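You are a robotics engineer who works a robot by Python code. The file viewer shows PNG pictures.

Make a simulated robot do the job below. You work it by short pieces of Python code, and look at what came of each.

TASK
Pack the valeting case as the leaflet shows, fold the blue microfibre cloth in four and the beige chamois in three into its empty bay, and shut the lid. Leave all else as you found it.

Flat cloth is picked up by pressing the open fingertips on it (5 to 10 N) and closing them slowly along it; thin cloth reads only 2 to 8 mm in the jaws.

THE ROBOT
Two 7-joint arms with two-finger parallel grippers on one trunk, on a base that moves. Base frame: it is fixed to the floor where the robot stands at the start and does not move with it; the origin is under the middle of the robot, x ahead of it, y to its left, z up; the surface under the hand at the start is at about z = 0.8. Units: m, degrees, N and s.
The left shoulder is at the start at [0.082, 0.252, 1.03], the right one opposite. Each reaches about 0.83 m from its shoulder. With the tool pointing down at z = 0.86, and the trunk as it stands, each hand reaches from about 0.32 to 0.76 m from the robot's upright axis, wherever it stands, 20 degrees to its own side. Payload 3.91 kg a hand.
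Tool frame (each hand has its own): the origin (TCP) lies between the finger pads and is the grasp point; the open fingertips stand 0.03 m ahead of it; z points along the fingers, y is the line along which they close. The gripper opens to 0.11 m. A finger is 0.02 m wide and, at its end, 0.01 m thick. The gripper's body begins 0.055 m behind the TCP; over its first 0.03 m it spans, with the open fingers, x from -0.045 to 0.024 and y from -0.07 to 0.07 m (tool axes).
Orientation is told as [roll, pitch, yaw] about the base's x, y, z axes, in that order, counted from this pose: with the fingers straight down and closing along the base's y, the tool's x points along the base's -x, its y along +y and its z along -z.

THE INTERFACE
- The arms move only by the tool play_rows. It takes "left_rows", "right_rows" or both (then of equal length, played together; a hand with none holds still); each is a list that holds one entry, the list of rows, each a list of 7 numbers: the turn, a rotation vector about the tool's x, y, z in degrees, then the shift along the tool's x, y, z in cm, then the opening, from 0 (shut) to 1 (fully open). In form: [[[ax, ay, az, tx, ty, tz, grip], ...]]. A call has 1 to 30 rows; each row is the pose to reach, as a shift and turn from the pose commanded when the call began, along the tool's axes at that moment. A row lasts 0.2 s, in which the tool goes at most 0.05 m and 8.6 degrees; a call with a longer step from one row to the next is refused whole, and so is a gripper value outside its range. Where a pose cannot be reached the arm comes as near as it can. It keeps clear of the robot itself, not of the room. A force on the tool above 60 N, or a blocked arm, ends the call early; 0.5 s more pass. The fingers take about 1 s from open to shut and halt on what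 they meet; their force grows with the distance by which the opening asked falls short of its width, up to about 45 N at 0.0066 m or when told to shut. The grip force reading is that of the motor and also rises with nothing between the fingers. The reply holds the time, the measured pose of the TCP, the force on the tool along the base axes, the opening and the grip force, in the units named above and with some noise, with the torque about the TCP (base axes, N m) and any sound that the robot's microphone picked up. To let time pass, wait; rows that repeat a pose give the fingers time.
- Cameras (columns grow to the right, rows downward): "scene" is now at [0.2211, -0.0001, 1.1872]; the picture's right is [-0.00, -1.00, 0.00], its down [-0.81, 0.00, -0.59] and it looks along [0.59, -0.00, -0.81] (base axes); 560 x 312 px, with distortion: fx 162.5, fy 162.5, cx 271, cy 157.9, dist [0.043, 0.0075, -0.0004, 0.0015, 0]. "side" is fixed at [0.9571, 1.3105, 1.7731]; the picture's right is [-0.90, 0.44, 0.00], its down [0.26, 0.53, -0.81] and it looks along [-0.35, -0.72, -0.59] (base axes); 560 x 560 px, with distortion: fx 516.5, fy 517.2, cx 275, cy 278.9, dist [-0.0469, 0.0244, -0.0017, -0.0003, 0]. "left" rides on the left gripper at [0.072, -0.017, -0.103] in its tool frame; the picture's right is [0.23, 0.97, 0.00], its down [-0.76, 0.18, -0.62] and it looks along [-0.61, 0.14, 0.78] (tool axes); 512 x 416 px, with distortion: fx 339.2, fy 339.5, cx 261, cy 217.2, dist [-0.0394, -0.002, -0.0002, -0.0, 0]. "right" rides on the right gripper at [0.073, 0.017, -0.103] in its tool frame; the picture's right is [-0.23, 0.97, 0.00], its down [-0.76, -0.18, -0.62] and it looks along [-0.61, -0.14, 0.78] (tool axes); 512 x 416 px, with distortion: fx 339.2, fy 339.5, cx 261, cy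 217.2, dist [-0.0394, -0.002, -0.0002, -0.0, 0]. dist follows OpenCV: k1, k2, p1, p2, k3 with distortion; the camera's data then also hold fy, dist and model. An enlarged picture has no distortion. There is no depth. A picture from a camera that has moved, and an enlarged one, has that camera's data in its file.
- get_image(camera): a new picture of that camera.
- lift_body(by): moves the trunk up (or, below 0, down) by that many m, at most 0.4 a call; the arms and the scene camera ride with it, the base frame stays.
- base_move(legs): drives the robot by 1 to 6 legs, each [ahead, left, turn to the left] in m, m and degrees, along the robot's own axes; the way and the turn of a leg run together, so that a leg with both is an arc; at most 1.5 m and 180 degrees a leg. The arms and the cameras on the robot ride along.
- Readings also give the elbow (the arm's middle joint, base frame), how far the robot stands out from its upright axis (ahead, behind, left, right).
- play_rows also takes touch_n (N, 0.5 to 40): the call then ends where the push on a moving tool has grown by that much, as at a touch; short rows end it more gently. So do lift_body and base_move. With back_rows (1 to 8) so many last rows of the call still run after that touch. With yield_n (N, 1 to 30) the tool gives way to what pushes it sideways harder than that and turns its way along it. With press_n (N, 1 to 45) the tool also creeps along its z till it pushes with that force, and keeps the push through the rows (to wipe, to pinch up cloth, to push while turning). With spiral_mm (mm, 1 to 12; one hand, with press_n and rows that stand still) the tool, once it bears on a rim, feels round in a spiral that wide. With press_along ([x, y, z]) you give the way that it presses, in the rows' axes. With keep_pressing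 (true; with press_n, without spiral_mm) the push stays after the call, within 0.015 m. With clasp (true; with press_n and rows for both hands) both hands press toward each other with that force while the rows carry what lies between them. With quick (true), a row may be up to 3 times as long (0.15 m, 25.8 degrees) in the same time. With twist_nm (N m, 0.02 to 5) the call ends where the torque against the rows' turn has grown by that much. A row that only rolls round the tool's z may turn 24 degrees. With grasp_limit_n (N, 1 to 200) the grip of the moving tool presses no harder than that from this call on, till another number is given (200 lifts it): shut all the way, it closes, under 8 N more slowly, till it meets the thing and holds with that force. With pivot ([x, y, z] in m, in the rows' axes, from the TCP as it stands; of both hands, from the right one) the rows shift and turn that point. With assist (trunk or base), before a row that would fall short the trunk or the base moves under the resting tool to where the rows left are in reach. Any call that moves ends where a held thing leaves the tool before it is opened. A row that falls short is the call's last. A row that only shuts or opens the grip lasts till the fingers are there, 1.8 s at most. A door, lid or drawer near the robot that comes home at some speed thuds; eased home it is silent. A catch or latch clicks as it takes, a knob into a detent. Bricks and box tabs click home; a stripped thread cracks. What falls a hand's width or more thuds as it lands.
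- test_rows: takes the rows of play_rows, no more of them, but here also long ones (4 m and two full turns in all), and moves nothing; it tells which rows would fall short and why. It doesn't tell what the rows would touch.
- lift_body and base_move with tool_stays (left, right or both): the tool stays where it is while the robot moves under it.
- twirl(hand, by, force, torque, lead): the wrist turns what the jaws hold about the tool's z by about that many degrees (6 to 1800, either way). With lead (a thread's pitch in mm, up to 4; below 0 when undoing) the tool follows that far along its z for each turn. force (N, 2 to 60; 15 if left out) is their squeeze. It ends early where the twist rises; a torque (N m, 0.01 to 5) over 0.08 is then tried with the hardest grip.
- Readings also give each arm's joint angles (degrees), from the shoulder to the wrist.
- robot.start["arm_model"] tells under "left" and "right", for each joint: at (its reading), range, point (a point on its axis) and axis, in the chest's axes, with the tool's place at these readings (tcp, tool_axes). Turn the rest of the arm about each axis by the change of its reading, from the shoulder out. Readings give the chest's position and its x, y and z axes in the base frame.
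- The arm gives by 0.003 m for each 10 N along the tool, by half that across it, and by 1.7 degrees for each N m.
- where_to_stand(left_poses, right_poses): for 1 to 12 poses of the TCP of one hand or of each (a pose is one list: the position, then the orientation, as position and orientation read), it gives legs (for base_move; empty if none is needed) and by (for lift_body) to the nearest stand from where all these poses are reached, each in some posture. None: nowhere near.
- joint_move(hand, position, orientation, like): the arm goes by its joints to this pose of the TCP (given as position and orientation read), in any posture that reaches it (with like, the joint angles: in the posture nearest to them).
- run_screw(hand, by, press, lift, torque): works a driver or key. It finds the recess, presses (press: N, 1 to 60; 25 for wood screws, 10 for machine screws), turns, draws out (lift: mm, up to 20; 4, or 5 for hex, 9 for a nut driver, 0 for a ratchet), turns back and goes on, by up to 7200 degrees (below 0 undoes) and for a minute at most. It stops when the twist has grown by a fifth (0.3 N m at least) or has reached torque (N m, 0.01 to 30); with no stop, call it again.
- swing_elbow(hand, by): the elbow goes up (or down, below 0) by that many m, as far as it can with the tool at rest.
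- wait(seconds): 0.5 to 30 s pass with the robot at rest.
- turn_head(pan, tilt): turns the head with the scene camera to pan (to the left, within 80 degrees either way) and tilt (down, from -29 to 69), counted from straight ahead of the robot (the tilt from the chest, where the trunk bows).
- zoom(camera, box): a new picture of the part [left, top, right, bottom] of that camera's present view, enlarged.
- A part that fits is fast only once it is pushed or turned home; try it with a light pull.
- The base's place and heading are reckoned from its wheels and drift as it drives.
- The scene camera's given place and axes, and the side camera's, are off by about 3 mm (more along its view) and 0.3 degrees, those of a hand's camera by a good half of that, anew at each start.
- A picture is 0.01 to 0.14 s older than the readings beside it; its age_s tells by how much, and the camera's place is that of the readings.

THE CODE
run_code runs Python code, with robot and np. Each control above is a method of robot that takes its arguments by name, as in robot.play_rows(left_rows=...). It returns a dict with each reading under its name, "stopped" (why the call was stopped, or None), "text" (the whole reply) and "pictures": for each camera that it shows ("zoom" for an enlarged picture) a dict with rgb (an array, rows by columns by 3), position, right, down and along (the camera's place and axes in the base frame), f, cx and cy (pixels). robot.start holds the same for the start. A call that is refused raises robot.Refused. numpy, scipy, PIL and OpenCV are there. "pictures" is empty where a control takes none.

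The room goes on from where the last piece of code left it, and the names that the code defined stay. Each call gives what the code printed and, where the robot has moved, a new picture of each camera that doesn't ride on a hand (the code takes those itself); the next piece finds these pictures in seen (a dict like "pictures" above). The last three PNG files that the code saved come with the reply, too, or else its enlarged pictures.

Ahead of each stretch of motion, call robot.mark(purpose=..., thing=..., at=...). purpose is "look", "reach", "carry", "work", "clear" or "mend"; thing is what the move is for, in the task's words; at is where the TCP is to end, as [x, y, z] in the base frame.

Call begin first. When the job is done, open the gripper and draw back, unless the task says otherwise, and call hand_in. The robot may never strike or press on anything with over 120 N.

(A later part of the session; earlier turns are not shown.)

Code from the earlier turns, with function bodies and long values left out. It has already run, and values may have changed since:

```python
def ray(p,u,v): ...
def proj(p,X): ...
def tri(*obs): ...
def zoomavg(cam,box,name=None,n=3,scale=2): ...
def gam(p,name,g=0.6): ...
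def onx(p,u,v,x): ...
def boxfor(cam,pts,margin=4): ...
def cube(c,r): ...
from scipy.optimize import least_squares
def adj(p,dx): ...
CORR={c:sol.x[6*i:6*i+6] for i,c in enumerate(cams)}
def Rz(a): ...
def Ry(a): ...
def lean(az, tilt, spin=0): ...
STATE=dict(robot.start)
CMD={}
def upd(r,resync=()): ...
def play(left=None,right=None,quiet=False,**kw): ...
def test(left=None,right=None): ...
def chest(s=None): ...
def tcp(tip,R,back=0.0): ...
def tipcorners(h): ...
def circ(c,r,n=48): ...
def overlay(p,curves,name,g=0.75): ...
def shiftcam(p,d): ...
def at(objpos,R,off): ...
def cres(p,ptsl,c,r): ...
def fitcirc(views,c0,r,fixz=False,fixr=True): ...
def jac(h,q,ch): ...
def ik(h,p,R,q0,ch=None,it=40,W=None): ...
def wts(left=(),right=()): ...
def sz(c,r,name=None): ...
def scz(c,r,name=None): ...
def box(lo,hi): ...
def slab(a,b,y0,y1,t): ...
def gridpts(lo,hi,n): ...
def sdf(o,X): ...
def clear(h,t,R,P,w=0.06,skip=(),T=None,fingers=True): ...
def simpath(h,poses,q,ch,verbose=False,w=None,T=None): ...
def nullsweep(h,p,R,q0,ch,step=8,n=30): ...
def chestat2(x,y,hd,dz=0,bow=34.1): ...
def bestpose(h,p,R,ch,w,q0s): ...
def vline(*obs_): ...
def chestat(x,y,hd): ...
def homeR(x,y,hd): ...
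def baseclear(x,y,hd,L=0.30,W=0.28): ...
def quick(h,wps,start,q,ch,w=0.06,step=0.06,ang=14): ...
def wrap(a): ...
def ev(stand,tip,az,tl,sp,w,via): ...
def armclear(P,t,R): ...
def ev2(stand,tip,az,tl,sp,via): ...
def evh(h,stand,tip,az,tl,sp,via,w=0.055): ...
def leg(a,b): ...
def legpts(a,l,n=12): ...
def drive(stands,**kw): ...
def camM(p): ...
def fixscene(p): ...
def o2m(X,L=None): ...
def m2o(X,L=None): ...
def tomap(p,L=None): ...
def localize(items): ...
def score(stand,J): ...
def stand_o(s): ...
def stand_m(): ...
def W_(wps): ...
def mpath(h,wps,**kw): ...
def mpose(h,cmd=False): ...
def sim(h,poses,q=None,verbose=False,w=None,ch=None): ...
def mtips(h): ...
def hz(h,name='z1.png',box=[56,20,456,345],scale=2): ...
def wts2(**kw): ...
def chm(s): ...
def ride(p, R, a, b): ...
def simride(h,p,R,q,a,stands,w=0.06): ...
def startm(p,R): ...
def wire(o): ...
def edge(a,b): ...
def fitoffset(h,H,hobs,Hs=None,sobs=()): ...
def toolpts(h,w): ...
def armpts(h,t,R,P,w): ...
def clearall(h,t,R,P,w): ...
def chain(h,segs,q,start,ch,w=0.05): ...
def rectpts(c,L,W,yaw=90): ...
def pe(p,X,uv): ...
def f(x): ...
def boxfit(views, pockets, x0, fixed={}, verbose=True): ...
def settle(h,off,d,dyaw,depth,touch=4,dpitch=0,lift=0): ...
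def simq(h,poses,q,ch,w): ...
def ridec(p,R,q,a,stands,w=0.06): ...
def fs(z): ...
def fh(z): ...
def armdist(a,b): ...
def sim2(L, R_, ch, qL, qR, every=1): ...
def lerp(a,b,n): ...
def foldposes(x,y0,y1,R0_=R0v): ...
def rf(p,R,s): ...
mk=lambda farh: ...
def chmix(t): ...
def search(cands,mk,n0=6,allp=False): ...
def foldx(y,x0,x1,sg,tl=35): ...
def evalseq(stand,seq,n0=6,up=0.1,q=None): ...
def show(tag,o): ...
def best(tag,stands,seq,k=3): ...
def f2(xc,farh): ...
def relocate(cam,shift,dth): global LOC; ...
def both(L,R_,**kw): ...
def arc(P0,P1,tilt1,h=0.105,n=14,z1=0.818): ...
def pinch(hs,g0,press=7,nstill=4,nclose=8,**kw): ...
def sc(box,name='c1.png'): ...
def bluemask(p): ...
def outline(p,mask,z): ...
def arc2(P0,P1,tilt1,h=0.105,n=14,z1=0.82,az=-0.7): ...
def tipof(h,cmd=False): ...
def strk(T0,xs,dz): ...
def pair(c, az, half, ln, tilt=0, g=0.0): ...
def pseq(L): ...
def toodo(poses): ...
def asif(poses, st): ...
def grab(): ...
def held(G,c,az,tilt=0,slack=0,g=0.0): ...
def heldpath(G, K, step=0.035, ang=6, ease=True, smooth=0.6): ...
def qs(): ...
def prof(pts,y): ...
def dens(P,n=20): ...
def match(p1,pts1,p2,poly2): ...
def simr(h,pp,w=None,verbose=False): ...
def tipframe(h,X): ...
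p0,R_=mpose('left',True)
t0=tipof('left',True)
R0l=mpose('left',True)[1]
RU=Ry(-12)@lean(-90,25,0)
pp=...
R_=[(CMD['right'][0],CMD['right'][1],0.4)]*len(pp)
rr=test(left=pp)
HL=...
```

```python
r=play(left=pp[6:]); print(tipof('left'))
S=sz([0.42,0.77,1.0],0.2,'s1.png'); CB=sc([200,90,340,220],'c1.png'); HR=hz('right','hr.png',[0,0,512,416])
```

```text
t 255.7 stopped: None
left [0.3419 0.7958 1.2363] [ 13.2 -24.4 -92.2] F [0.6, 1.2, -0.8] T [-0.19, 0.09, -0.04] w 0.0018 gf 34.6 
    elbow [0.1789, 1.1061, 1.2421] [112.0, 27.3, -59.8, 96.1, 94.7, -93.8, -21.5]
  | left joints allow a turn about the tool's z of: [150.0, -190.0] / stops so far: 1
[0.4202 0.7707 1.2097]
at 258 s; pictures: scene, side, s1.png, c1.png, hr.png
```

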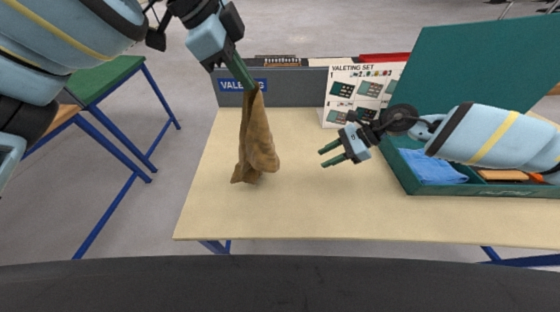

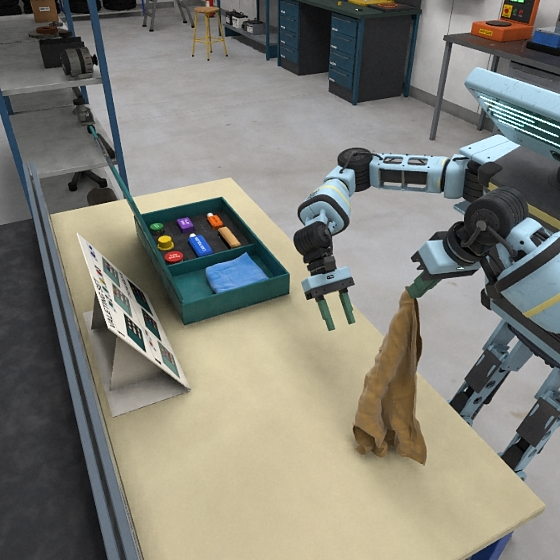

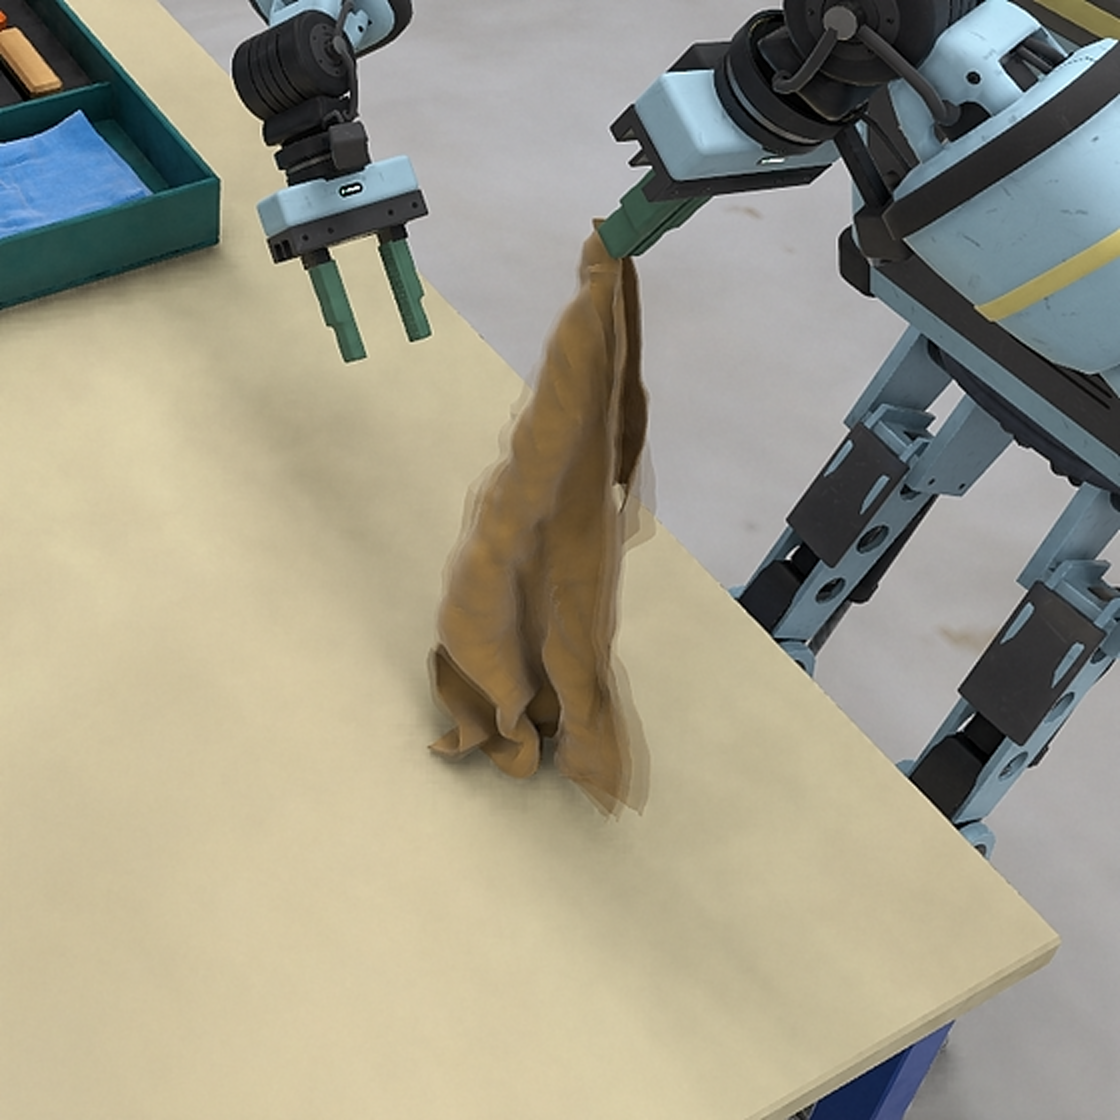

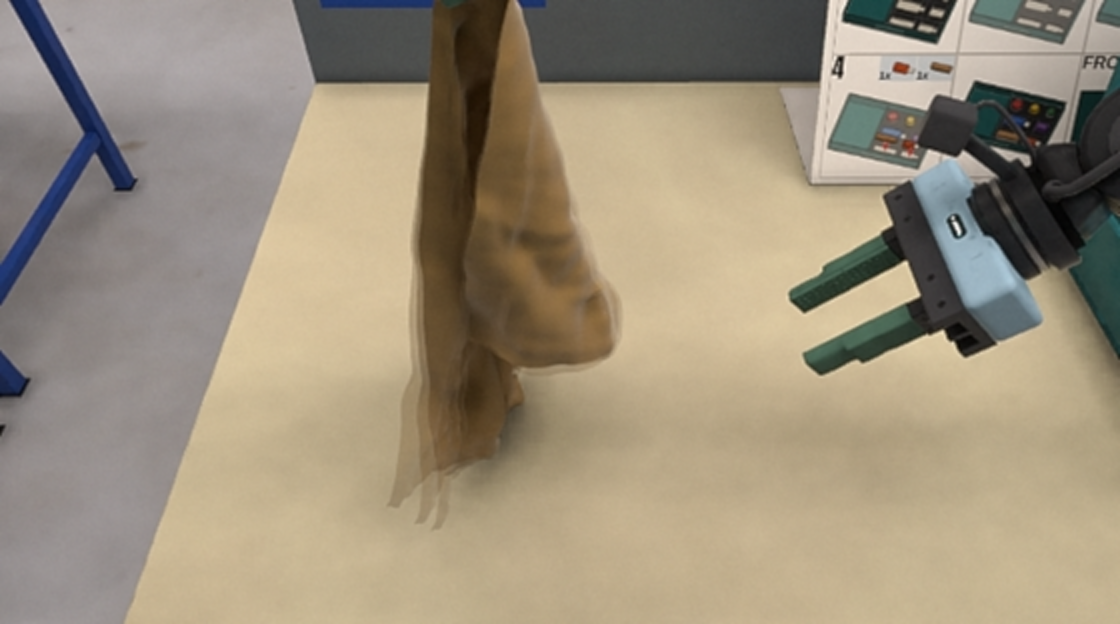

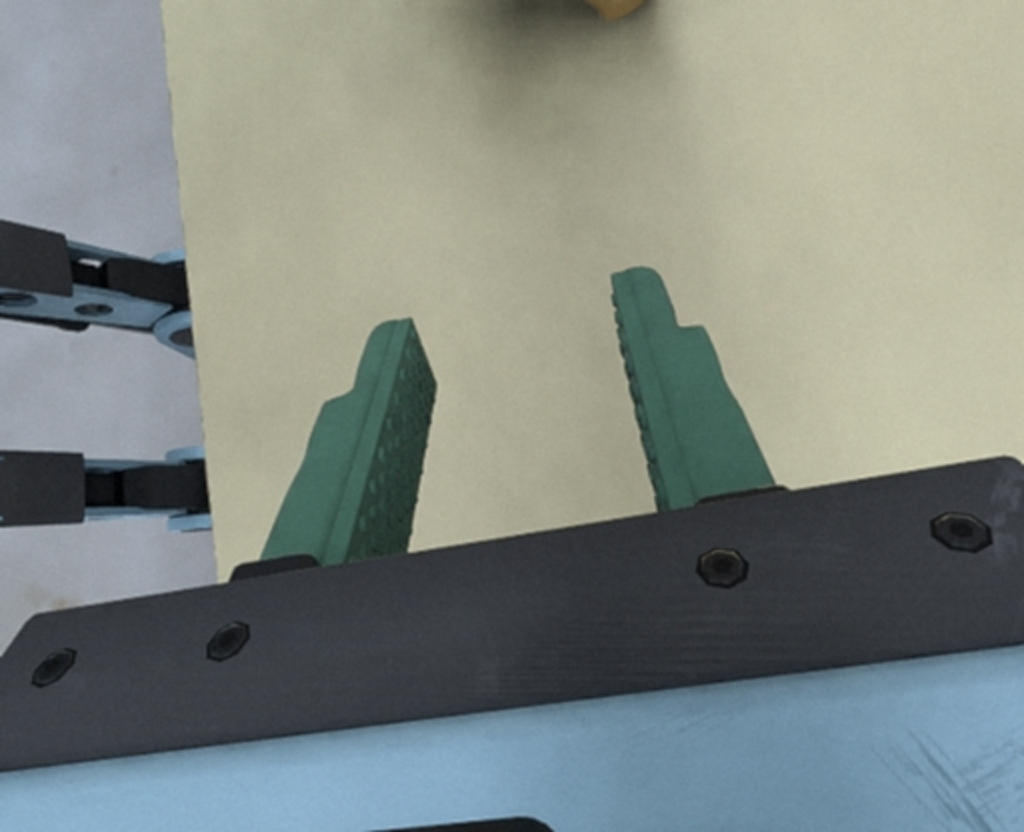

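```python
r=robot.wait(seconds=2.0); upd(r)
def z1(cam,c,r_,name): return zoomavg(cam,boxfor(cam,cube(c,r_)),name,1,2)
CB=tomap(fixscene(zoomavg('scene',[215,75,305,195],'c1.png',n=1,scale=2))); gam(CB,'c1.png',0.7)
S=adj(z1('side',[0.41,0.76,1.0],0.16,'s1.png'),CORR['side']); gam(S,'s1.png',0.65)
HL=hz('left','hl.png',[0,0,512,416]); gam(HL,'hl.png',0.7)
```

```text
at 263 s; pictures: scene, side, c1.png, s1.png, hl.png
```

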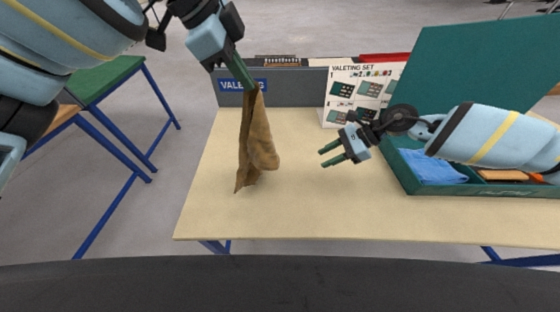

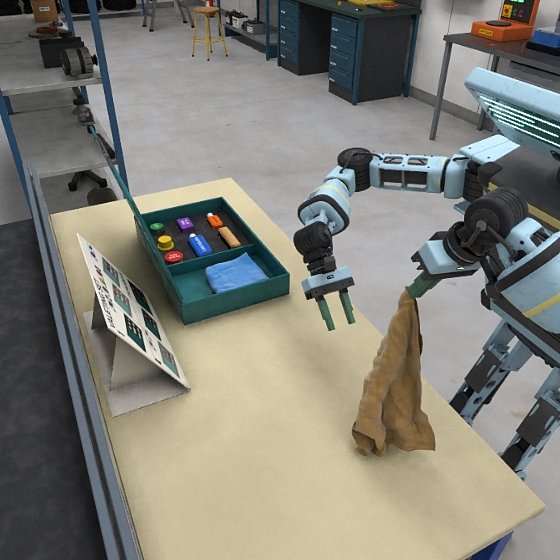

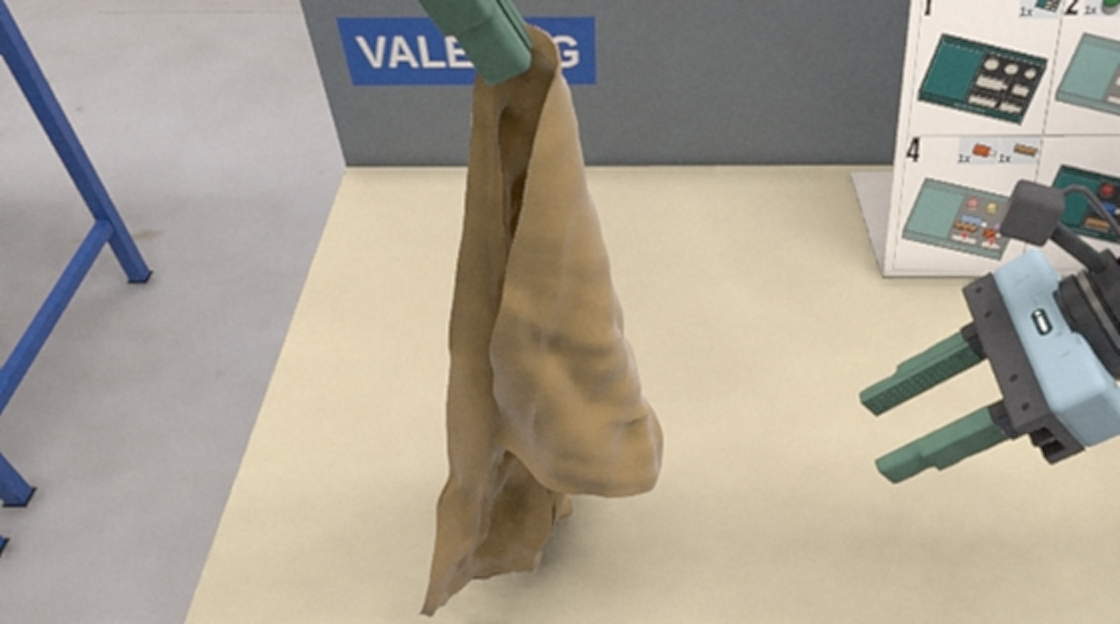

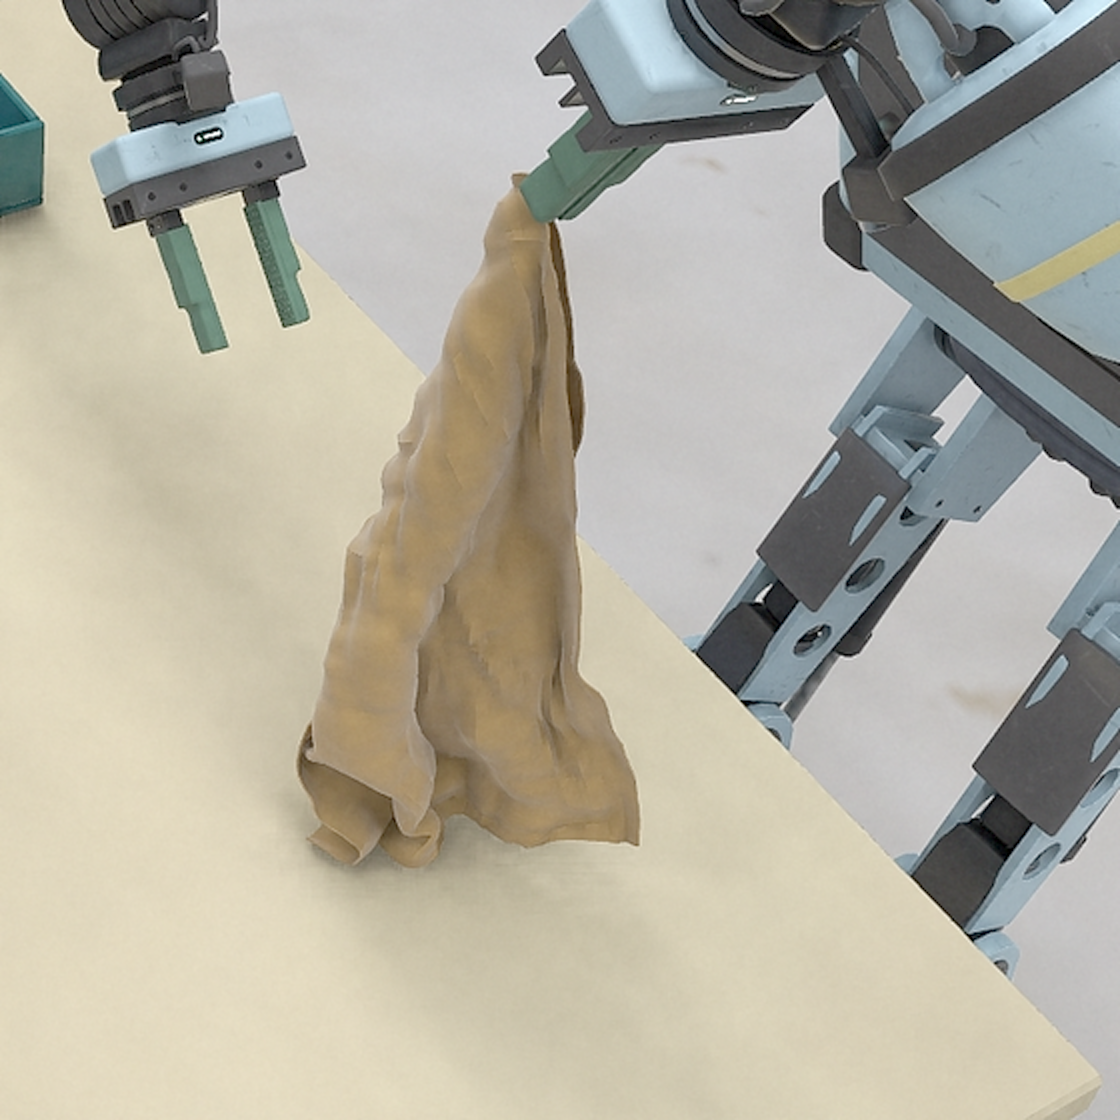

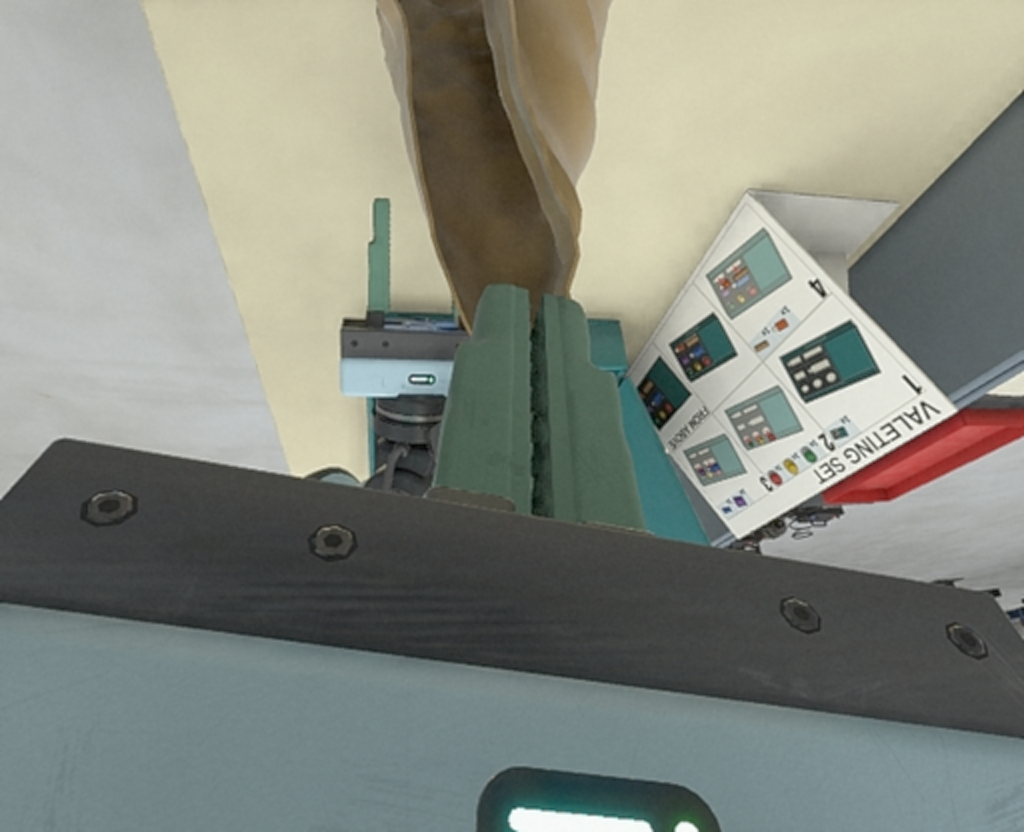

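```python
CZ=tomap(fixscene(zoomavg('scene',[238,140,292,182],'c1.png',n=1,scale=2))); gam(CZ,'c1.png',0.6)
print('D',tri((CB,425,612),(S,638,843)))
for x in(0.36,0.38,0.40): print(x,np.round(onx(CB,505,445,x),3),np.round(proj(S,onx(CB,505,445,x))), np.round(onx(CB,495,360,x),3),np.round(proj(S,onx(CB,495,360,x))))
print(STATE['left_gripper_width'])
HL=hz('left','hl.png',[140,0,340,160]); gam(HL,'hl.png',0.6)
```

```text
D (array([0.3639, 0.8629, 0.8333]), [0.0004, 0.0004])
0.36 [0.36  0.785 1.028] [[611. 477.]] [0.36  0.783 1.092] [[632. 378.]]
0.38 [0.38  0.789 1.003] [[576. 531.]] [0.38  0.787 1.072] [[597. 427.]]
0.4 [0.4   0.793 0.978] [[541. 584.]] [0.4   0.791 1.052] [[562. 476.]]
0.0018
at 263 s; pictures: c1.png, hl.png
```

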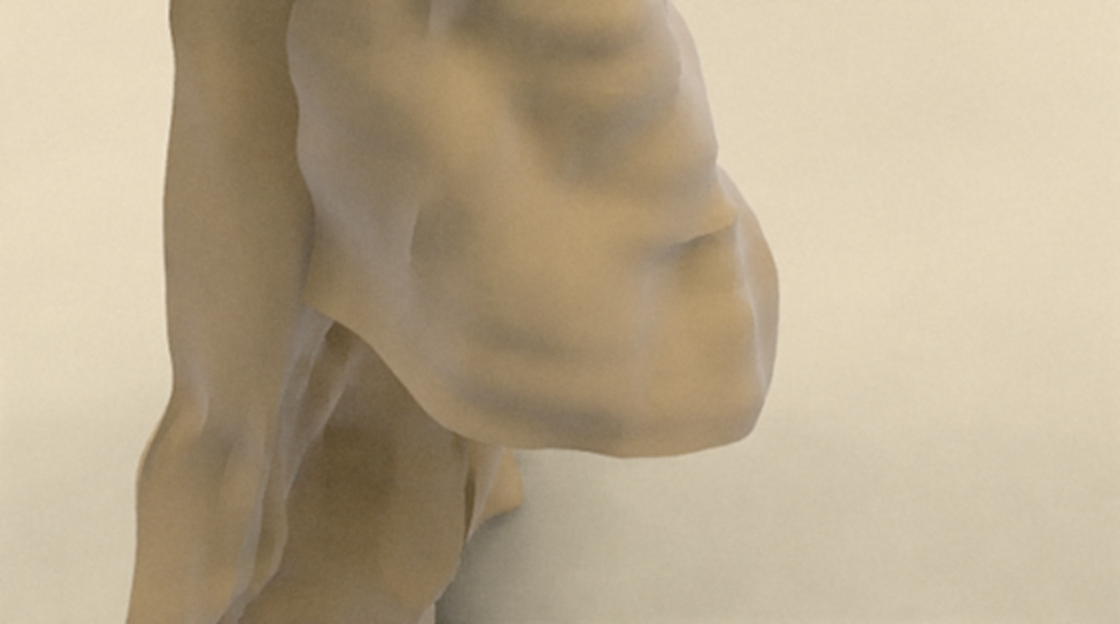

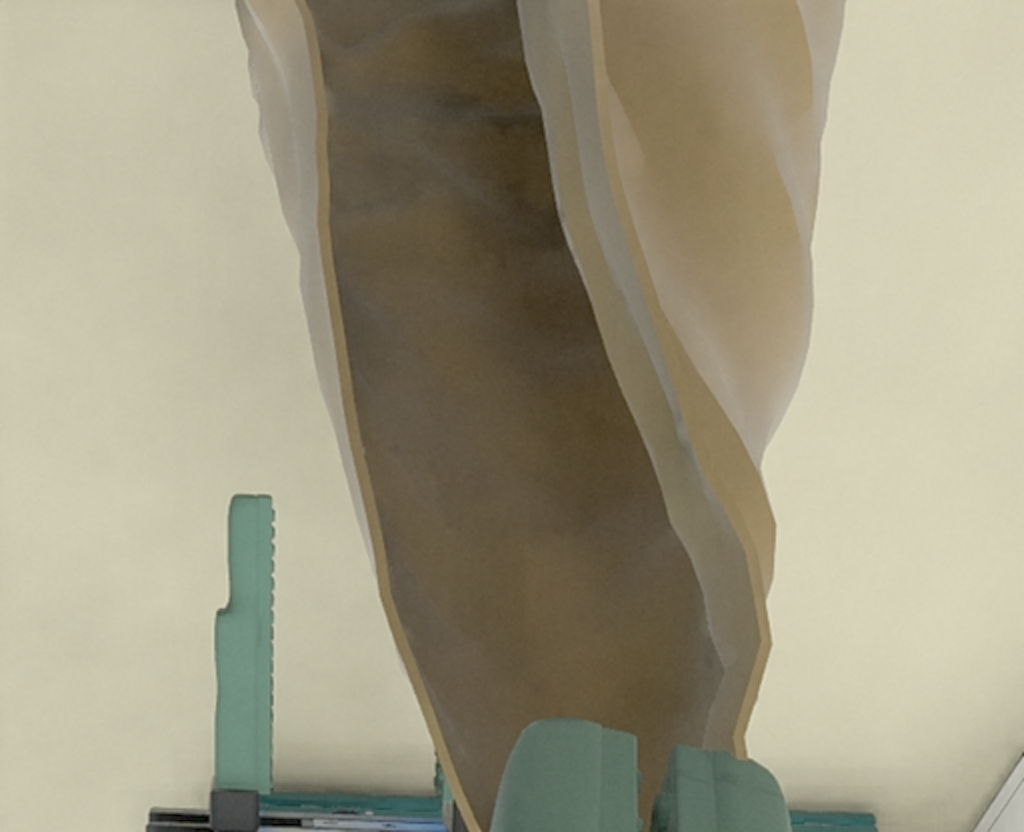

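```python
R0l=mpose('left',True)[1]; t0=tipof('left',True)
R1=Rz(55)@Ry(-16)@lean(-90,33,0); R2=Rz(110)@Ry(-20)@lean(-90,42,0); print(R2)
pp=mpath('left',[(tcp([0.45,0.785,1.225],R1),R1,0),(tcp([0.49,0.80,1.235],R2),R2,0)],step=0.02,ang=6)
RW2=lean(-125,-72); print(RW2)
pr=mpath('right',[(tcp([0.40,0.64,0.99],RW2),RW2,0.4)],n=len(pp))
sim('left',pp); sim('right',pr); show('',sim2(pp,pr,chest(),*qs())); rr=test(left=pp,right=pr)
```

```text
[[-0.7766 -0.3214  0.5418]
 [-0.0391  0.883   0.4677]
 [-0.6288  0.342  -0.6983]]
[[ 0.1772  0.8192  0.5455]
 [ 0.2531 -0.5736  0.7791]
 [ 0.9511  0.     -0.309 ]]
sim 19 rows: clear ((0.367, 'upper', 'table'), 0) joint margin (2, 6, 18) err 0.0002 max dq 6 end q [ 132.    7.  -90.   81.   69. -113.   76.]
sim 19 rows: clear ((0.173, 'darkbox', 'table'), 17) joint margin (20, 4, 18) err 0.0002 max dq 25 end q [  67.   57.  -71.  124. -143.   18.   28.]
 0.0002 (2, 'left', 6, 18) (0.174, 'cam', 'cam', 18) [132, 7, -90, 81, 69, -113, 76] [67, 57, -71, 124, -143, 18, 28]
19 rows: every row is in reach
at 263 s; pictures: scene, side
```

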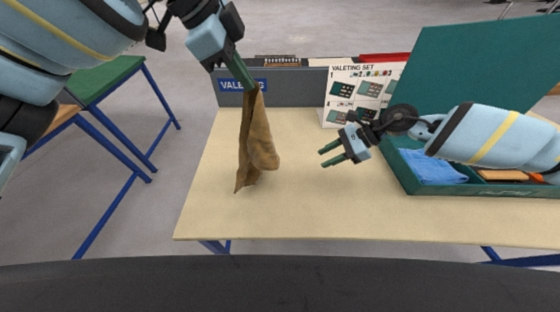

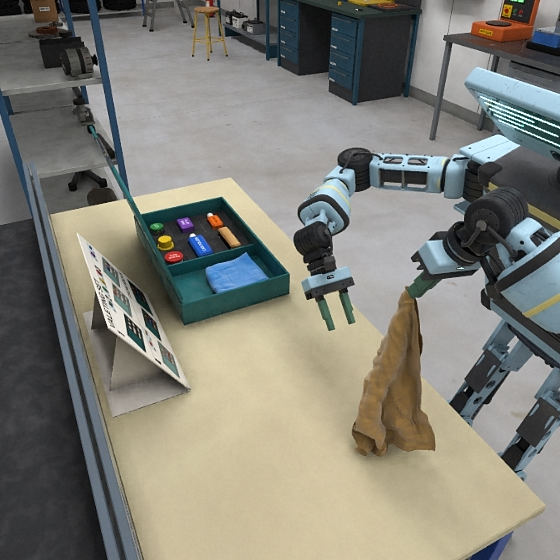

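```python
R1=Rz(50)@Ry(-16)@lean(-90,35,0); R2=Rz(100)@Ry(-20)@lean(-90,45,0)
pp=mpath('left',[(tcp([0.45,0.78,1.22],R1),R1,0),(tcp([0.48,0.79,1.225],R2),R2,0)],step=0.02,ang=6)
sim('left',pp); rr=test(left=pp)
def looks(box=[215,75,305,195],c=[0.47,0.78,1.0],r_=0.16):
    global CB,S
    CB=tomap(fixscene(zoomavg('scene',box,'c1.png',n=1,scale=2))); gam(CB,'c1.png',0.7)
    S=adj(z1('side',c,r_,'s1.png'),CORR['side']); gam(S,'s1.png',0.65)
if 'every row' in rr['text']:
    r=play(left=pp); r=robot.wait(seconds=1.5); upd(r); looks()
```

```text
sim 18 rows: clear ((0.367, 'upper', 'table'), 0) joint margin (2, 6, 17) err 0.0003 max dq 6 end q [ 127.   11.  -84.   93.   61. -113.   72.]
18 rows: every row is in reach
t 266.8 stopped: None
left [0.388  0.7958 1.2449] [ 27.1 -41.9  -5.3] F [-0.2, -1.5, 0.1] T [0.14, 0.06, 0.07] w 0.0018 gf 34.1 
    elbow [0.17, 1.0132, 1.3659] [136.9, 11.5, -96.5, 93.3, 71.4, -102.8, 77.0]
  | left joints allow a turn about the tool's z of: [250.0, -100.0] / stops so far: 1
at 269 s; pictures: scene, side, c1.png, s1.png
```

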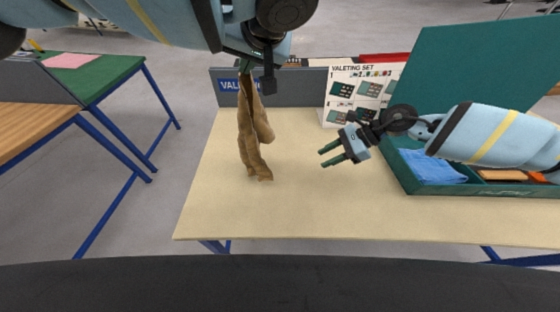

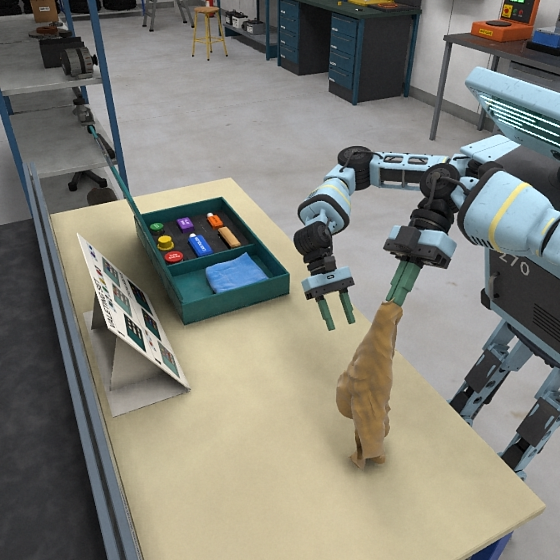

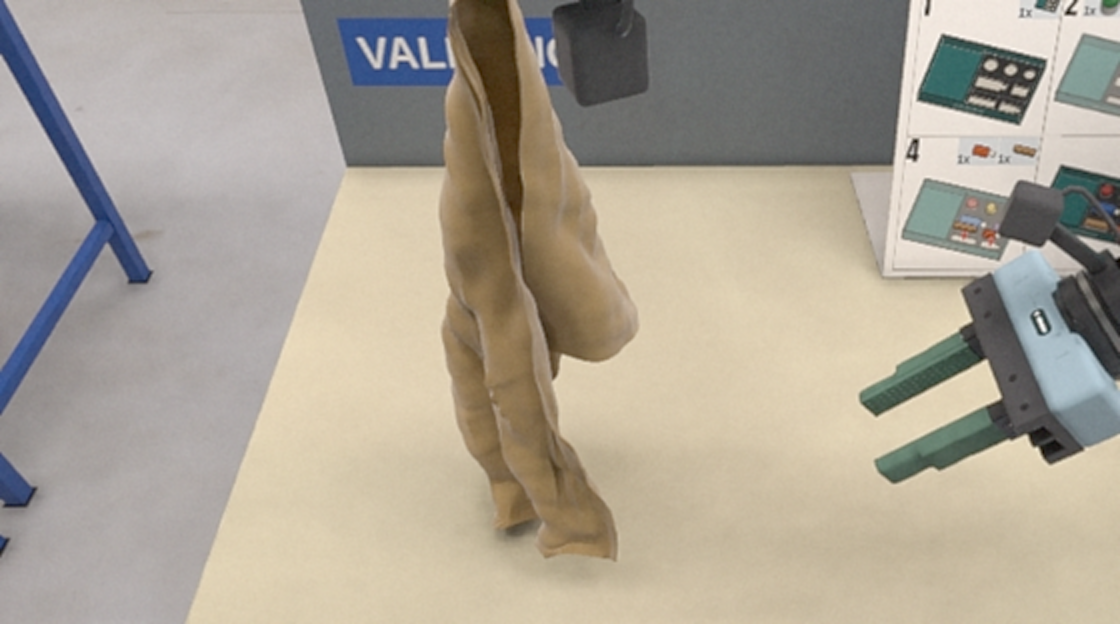

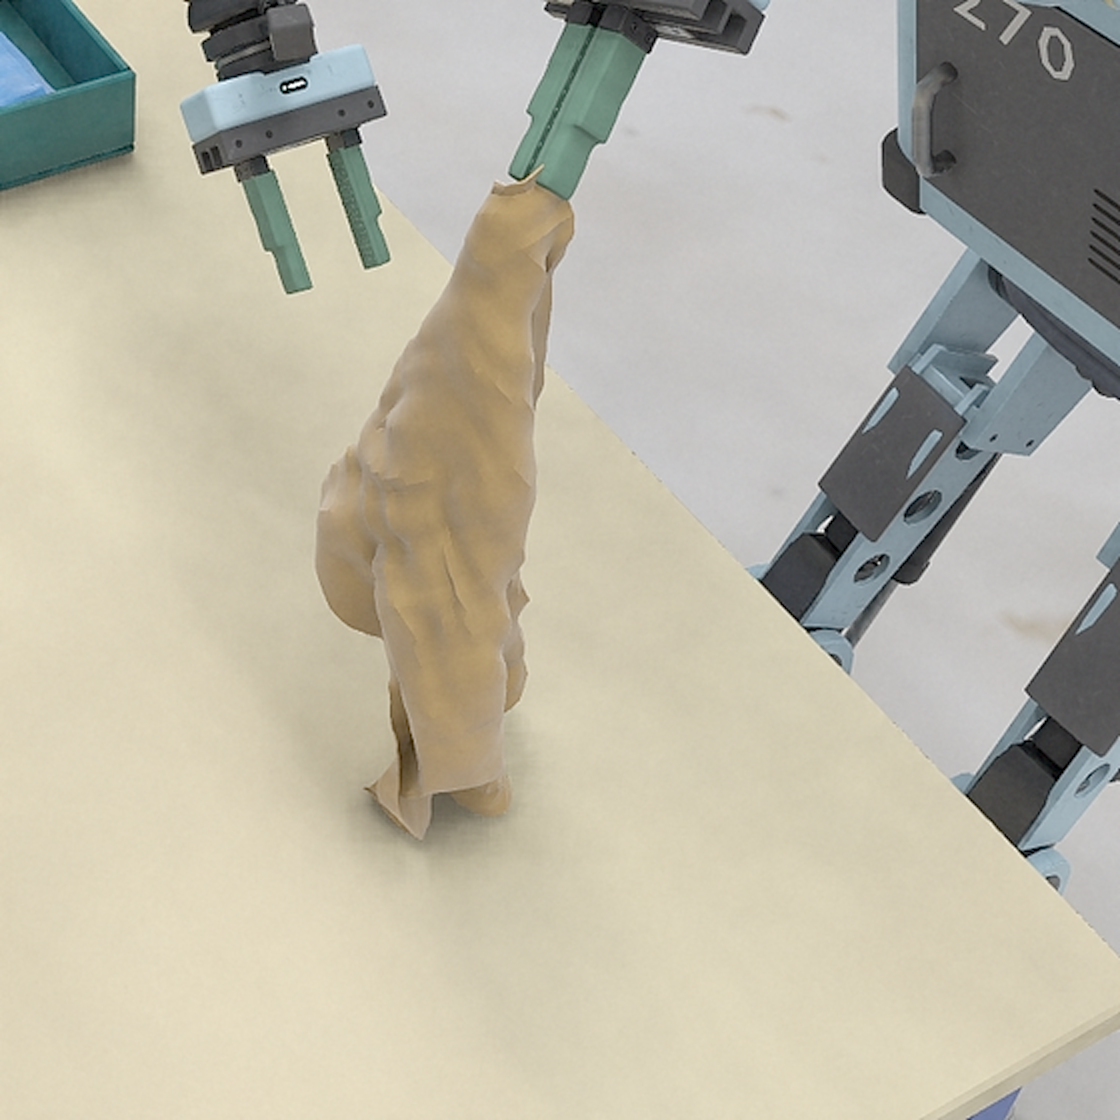

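```python
tl=tipof('left'); o_,d_=ray(CB,618,558)
ts=np.linspace(0.4,0.8,4001); X=o_+ts[:,None]*d_; dist=np.linalg.norm(X-tl,axis=1)
for L in(0.385,0.392,0.40):
    i=np.where(np.diff(np.sign(dist-L)))[0]; print(L,[np.round(X[k],3).tolist() for k in i],[np.round(proj(S,X[k])).tolist() for k in i])
CZ=tomap(fixscene(zoomavg('scene',[238,152,292,192],'c1.png',n=1,scale=2))); gam(CZ,'c1.png',0.6)
HR=hz('right','hr.png',[0,0,512,416])
```

```text
0.385 [[0.395, 0.725, 0.855]] [[[510.0, 577.0]]]
0.392 [[0.4, 0.725, 0.847]] [[[501.0, 590.0]]]
0.4 [[0.406, 0.725, 0.837]] [[[491.0, 604.0]]]
at 270 s; pictures: c1.png, hr.png
```

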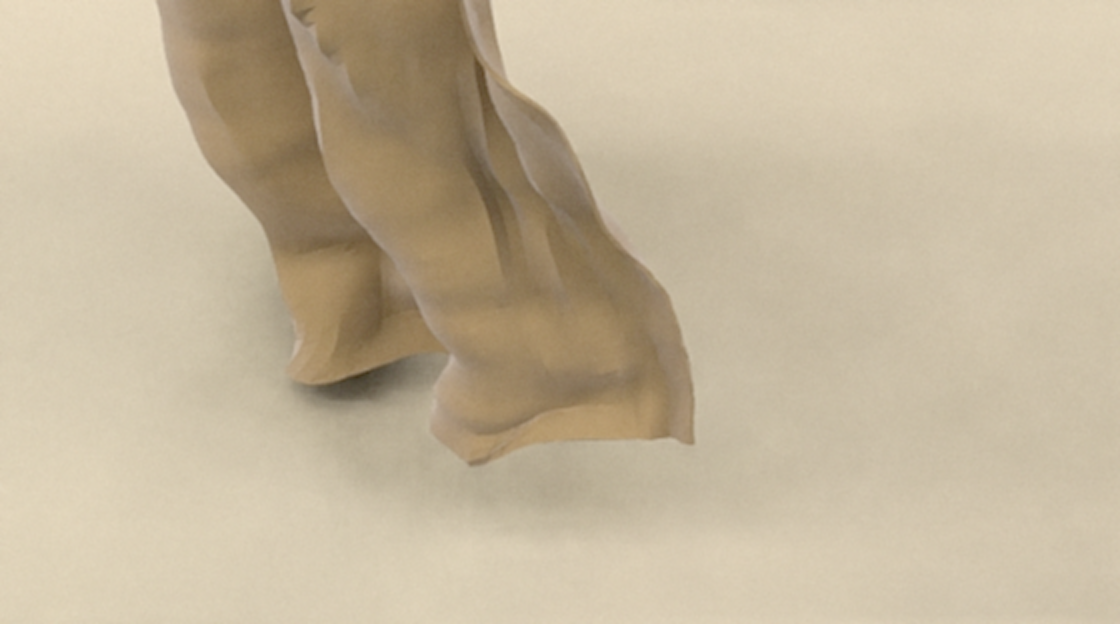

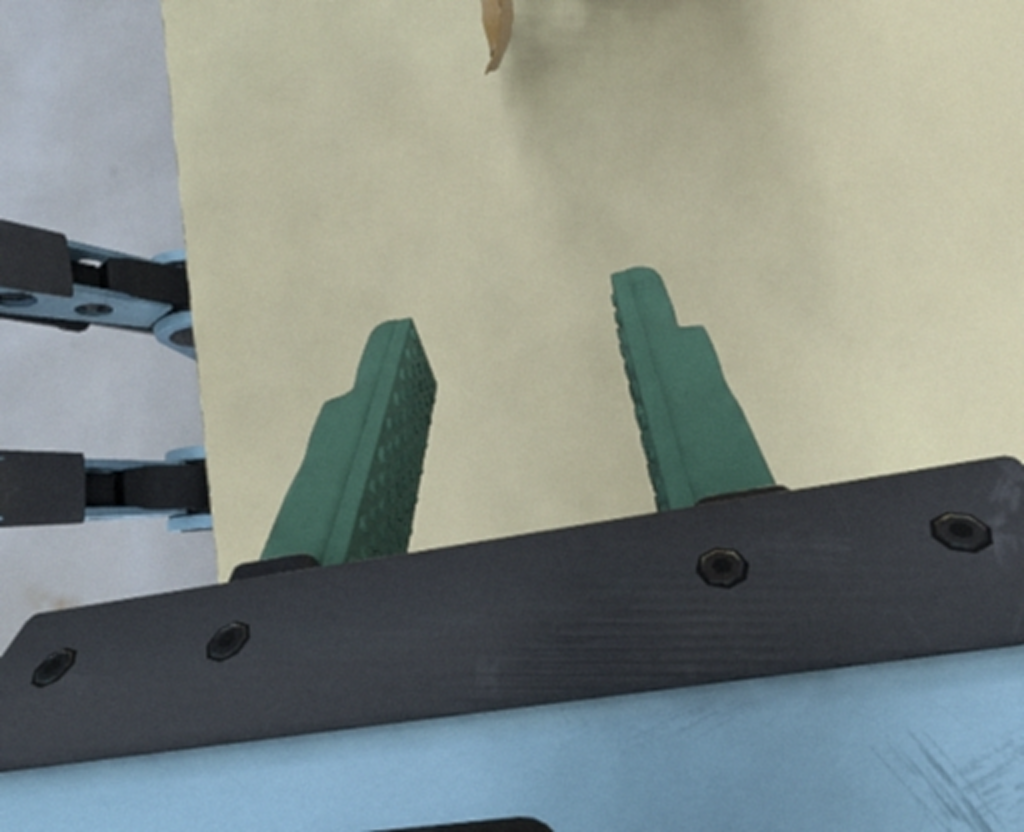

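```python
D3,res=tri((CZ,693,443),(HR,487,73)); print(D3,res)
RD=lean(-93,-68)
TD=D3+[0.003,0.024,0.014]
pr=mpath('right',[(tcp(TD,RD,0.055),RD,0.4)],step=0.03)
q=sim('right',pr); sim('right',mpath('right',[(tcp(TD,RD),RD)],start=pr[-1][:2]),q=q); rr=test(right=pr)
if 'every row' in rr['text']:
    robot.mark(purpose='reach',thing='beige chamois',at=list(map(float,m2o(tcp(TD,RD)))))
    r=play(right=pr); HR=hz('right','hr.png',[100,0,420,260]); gam(HR,'hr.png',0.7)
    CZ=tomap(fixscene(zoomavg('scene',[238,152,302,198],'c1.png',n=1,scale=2))); gam(CZ,'c1.png',0.6)
```

```text
[0.4041 0.7129 0.849 ] [0.0039, 0.0039]
sim 6 rows: clear ((0.074, 'darkbox', 'table'), 5) joint margin (46, 4, 0) err 0.0 max dq 6 end q [ 75.  41. -84.  90. -41.  35. -87.]
sim 2 rows: clear ((0.053, 'darkbox', 'table'), 1) joint margin (56, 2, 1) err 0.0 max dq 4 end q [ 75.  33. -86.  85. -42.  31. -86.]
6 rows: every row is in reach
t 271.2 stopped: None
right [0.3386 0.6712 0.8951] [ -0.5  68.  -89.9] F [0.1, 0.6, -0.8] T [0.07, 0.01, 0.02] w 0.0444 gf 0.0 
    elbow [0.1449, 0.2752, 1.0601] [74.2, 40.7, -82.9, 89.3, -42.5, 35.6, -85.4]
  | right joints allow a turn about the tool's z of: [320.0, -100.0] / stops so far: 1
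at 272 s; pictures: scene, side, hr.png, c1.png
```

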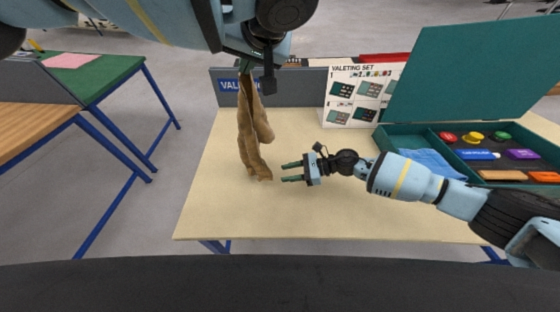

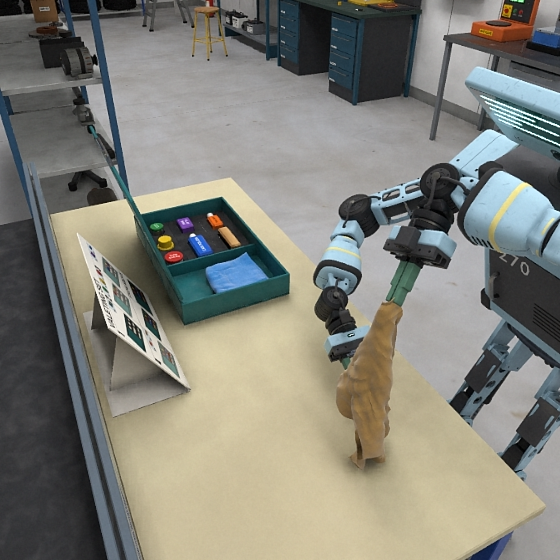

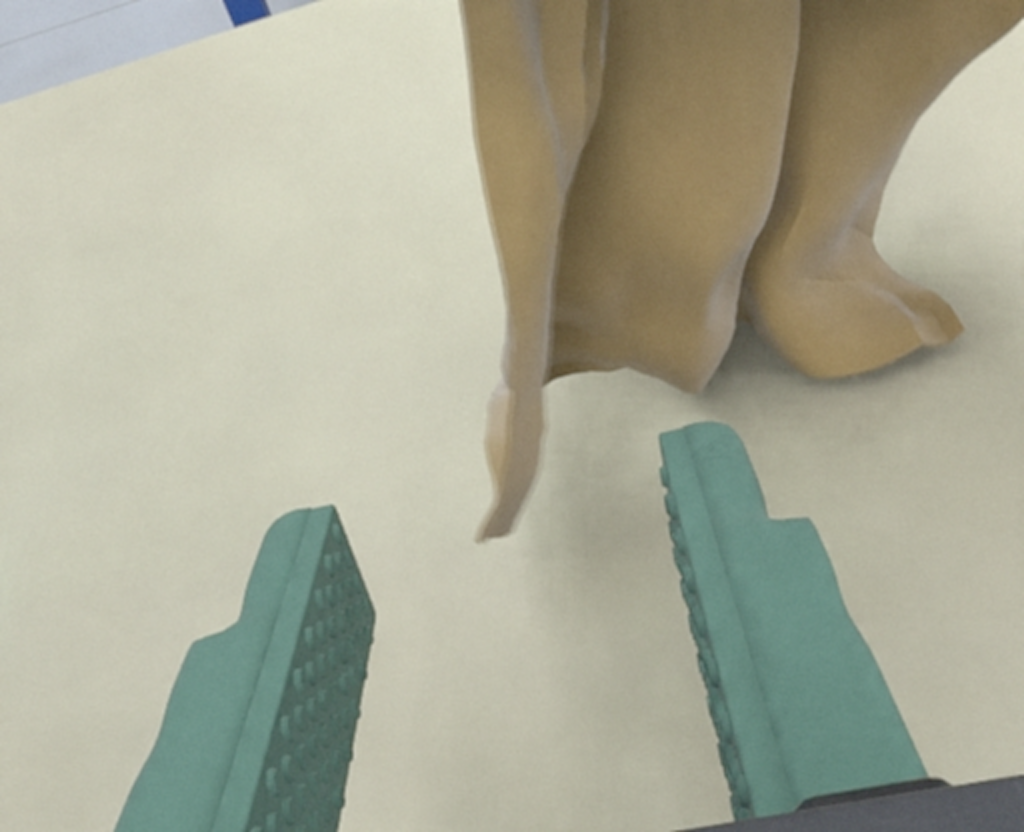

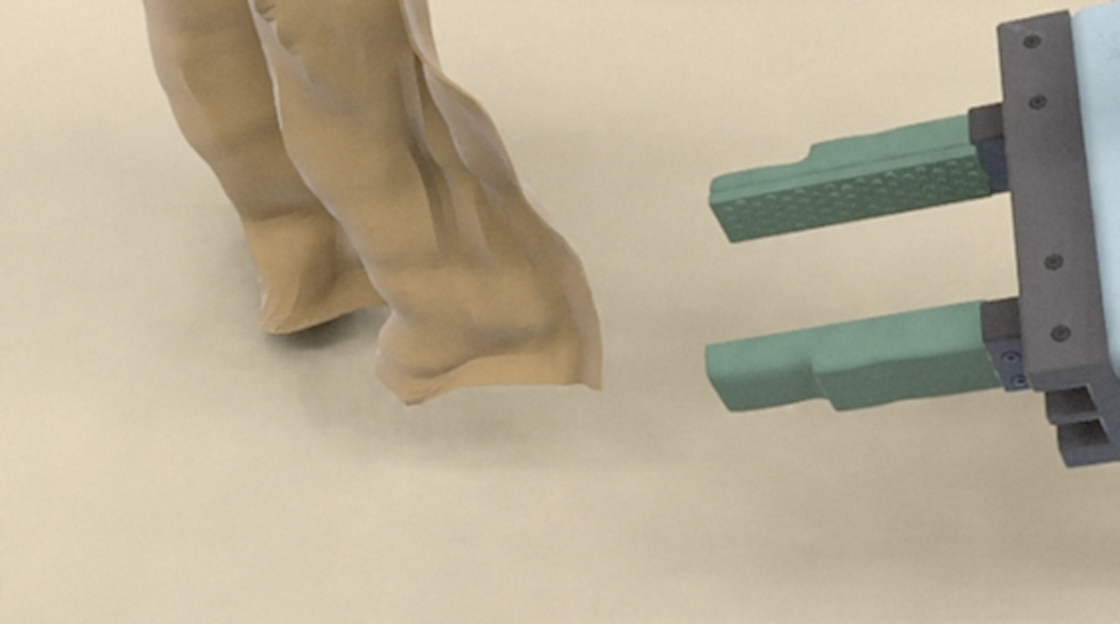

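```python
T_=mtips('right'); print(np.round(T_,4),np.round(proj(CZ,T_)))
def fs(d): q=shiftcam(CZ,d); return pe(q,T_[3],(711,203))+pe(q,T_[2],(733,242))+[0.05*v for v in d]
s=least_squares(fs,np.zeros(3)); print(s.x,s.fun); CZ2=shiftcam(CZ,s.x)
D3,res=tri((CZ2,600,388),(HR,479,541)); print(D3,res,tipframe('right',D3))
e=match(CZ2,[(600,340),(585,270),(550,230),(520,190)],HR,[(479,541),(497,505),(505,440),(510,380),(503,290),(480,170),(463,0)]); print(e,[np.round(tipframe('right',x[:3]),4).tolist() for x in e])
```

```text
[[0.3826 0.6844 0.8747]
 [0.3831 0.6919 0.8932]
 [0.427  0.6821 0.8745]
 [0.4274 0.6896 0.8931]] [[725. 413.]
 [700. 374.]
 [726. 277.]
 [702. 237.]]
[-0.0091  0.0023 -0.0036] [-0.0002 -0.0002  0.0002  0.0003 -0.0005  0.0001 -0.0002]
[0.3957 0.7192 0.8467] [0.0012, 0.0012] [-0.0227 -0.0109  0.0433]
[[0.403  0.7199 0.8615 0.0001]
 [0.4102 0.7241 0.8852 0.0001]
 [0.4122 0.7335 0.901  0.0001]
 [0.4143 0.7414 0.9163 0.0001]] [[-0.0085, -0.0036, 0.0387], [0.0152, 0.0032, 0.0341], [0.0334, 0.0048, 0.037], [0.0506, 0.0064, 0.0386]]
at 272 s; pictures: none, as the robot has not moved
```

```python
p0,R_=mpose('right',True)
pr=mpath('right',[(p0+R_@[-0.009,-0.005,0.025],),(p0+R_@[-0.009,-0.005,0.066],)],step=0.016,smooth=0.008)
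pe2=pr[-1]; pr+=[(pe2[0],pe2[1],g) for g in(0.3,0.2,0.1,0,0,0)]
r=play(right=pr,grasp_limit_n=200); HR=hz('right','hr.png',[100,0,420,260]); gam(HR,'hr.png',0.7)
CZ=tomap(fixscene(zoomavg('scene',[238,152,302,198],'c1.png',n=1,scale=2))); gam(CZ,'c1.png',0.6)
```

```text
t 279.7 stopped: None
right [0.3328 0.7278 0.8613] [ -0.3  67.9 -89.7] F [0.0, 0.6, -0.8] T [0.07, -0.01, 0.01] w 0.0022 gf 6.4 
    elbow [0.1612, 0.3199, 1.0371] [73.0, 31.9, -85.7, 83.8, -43.5, 30.8, -86.4]
  | right joints allow a turn about the tool's z of: [330.0, -100.0] / stops so far: 1
at 280 s; pictures: scene, side, hr.png, c1.png
```

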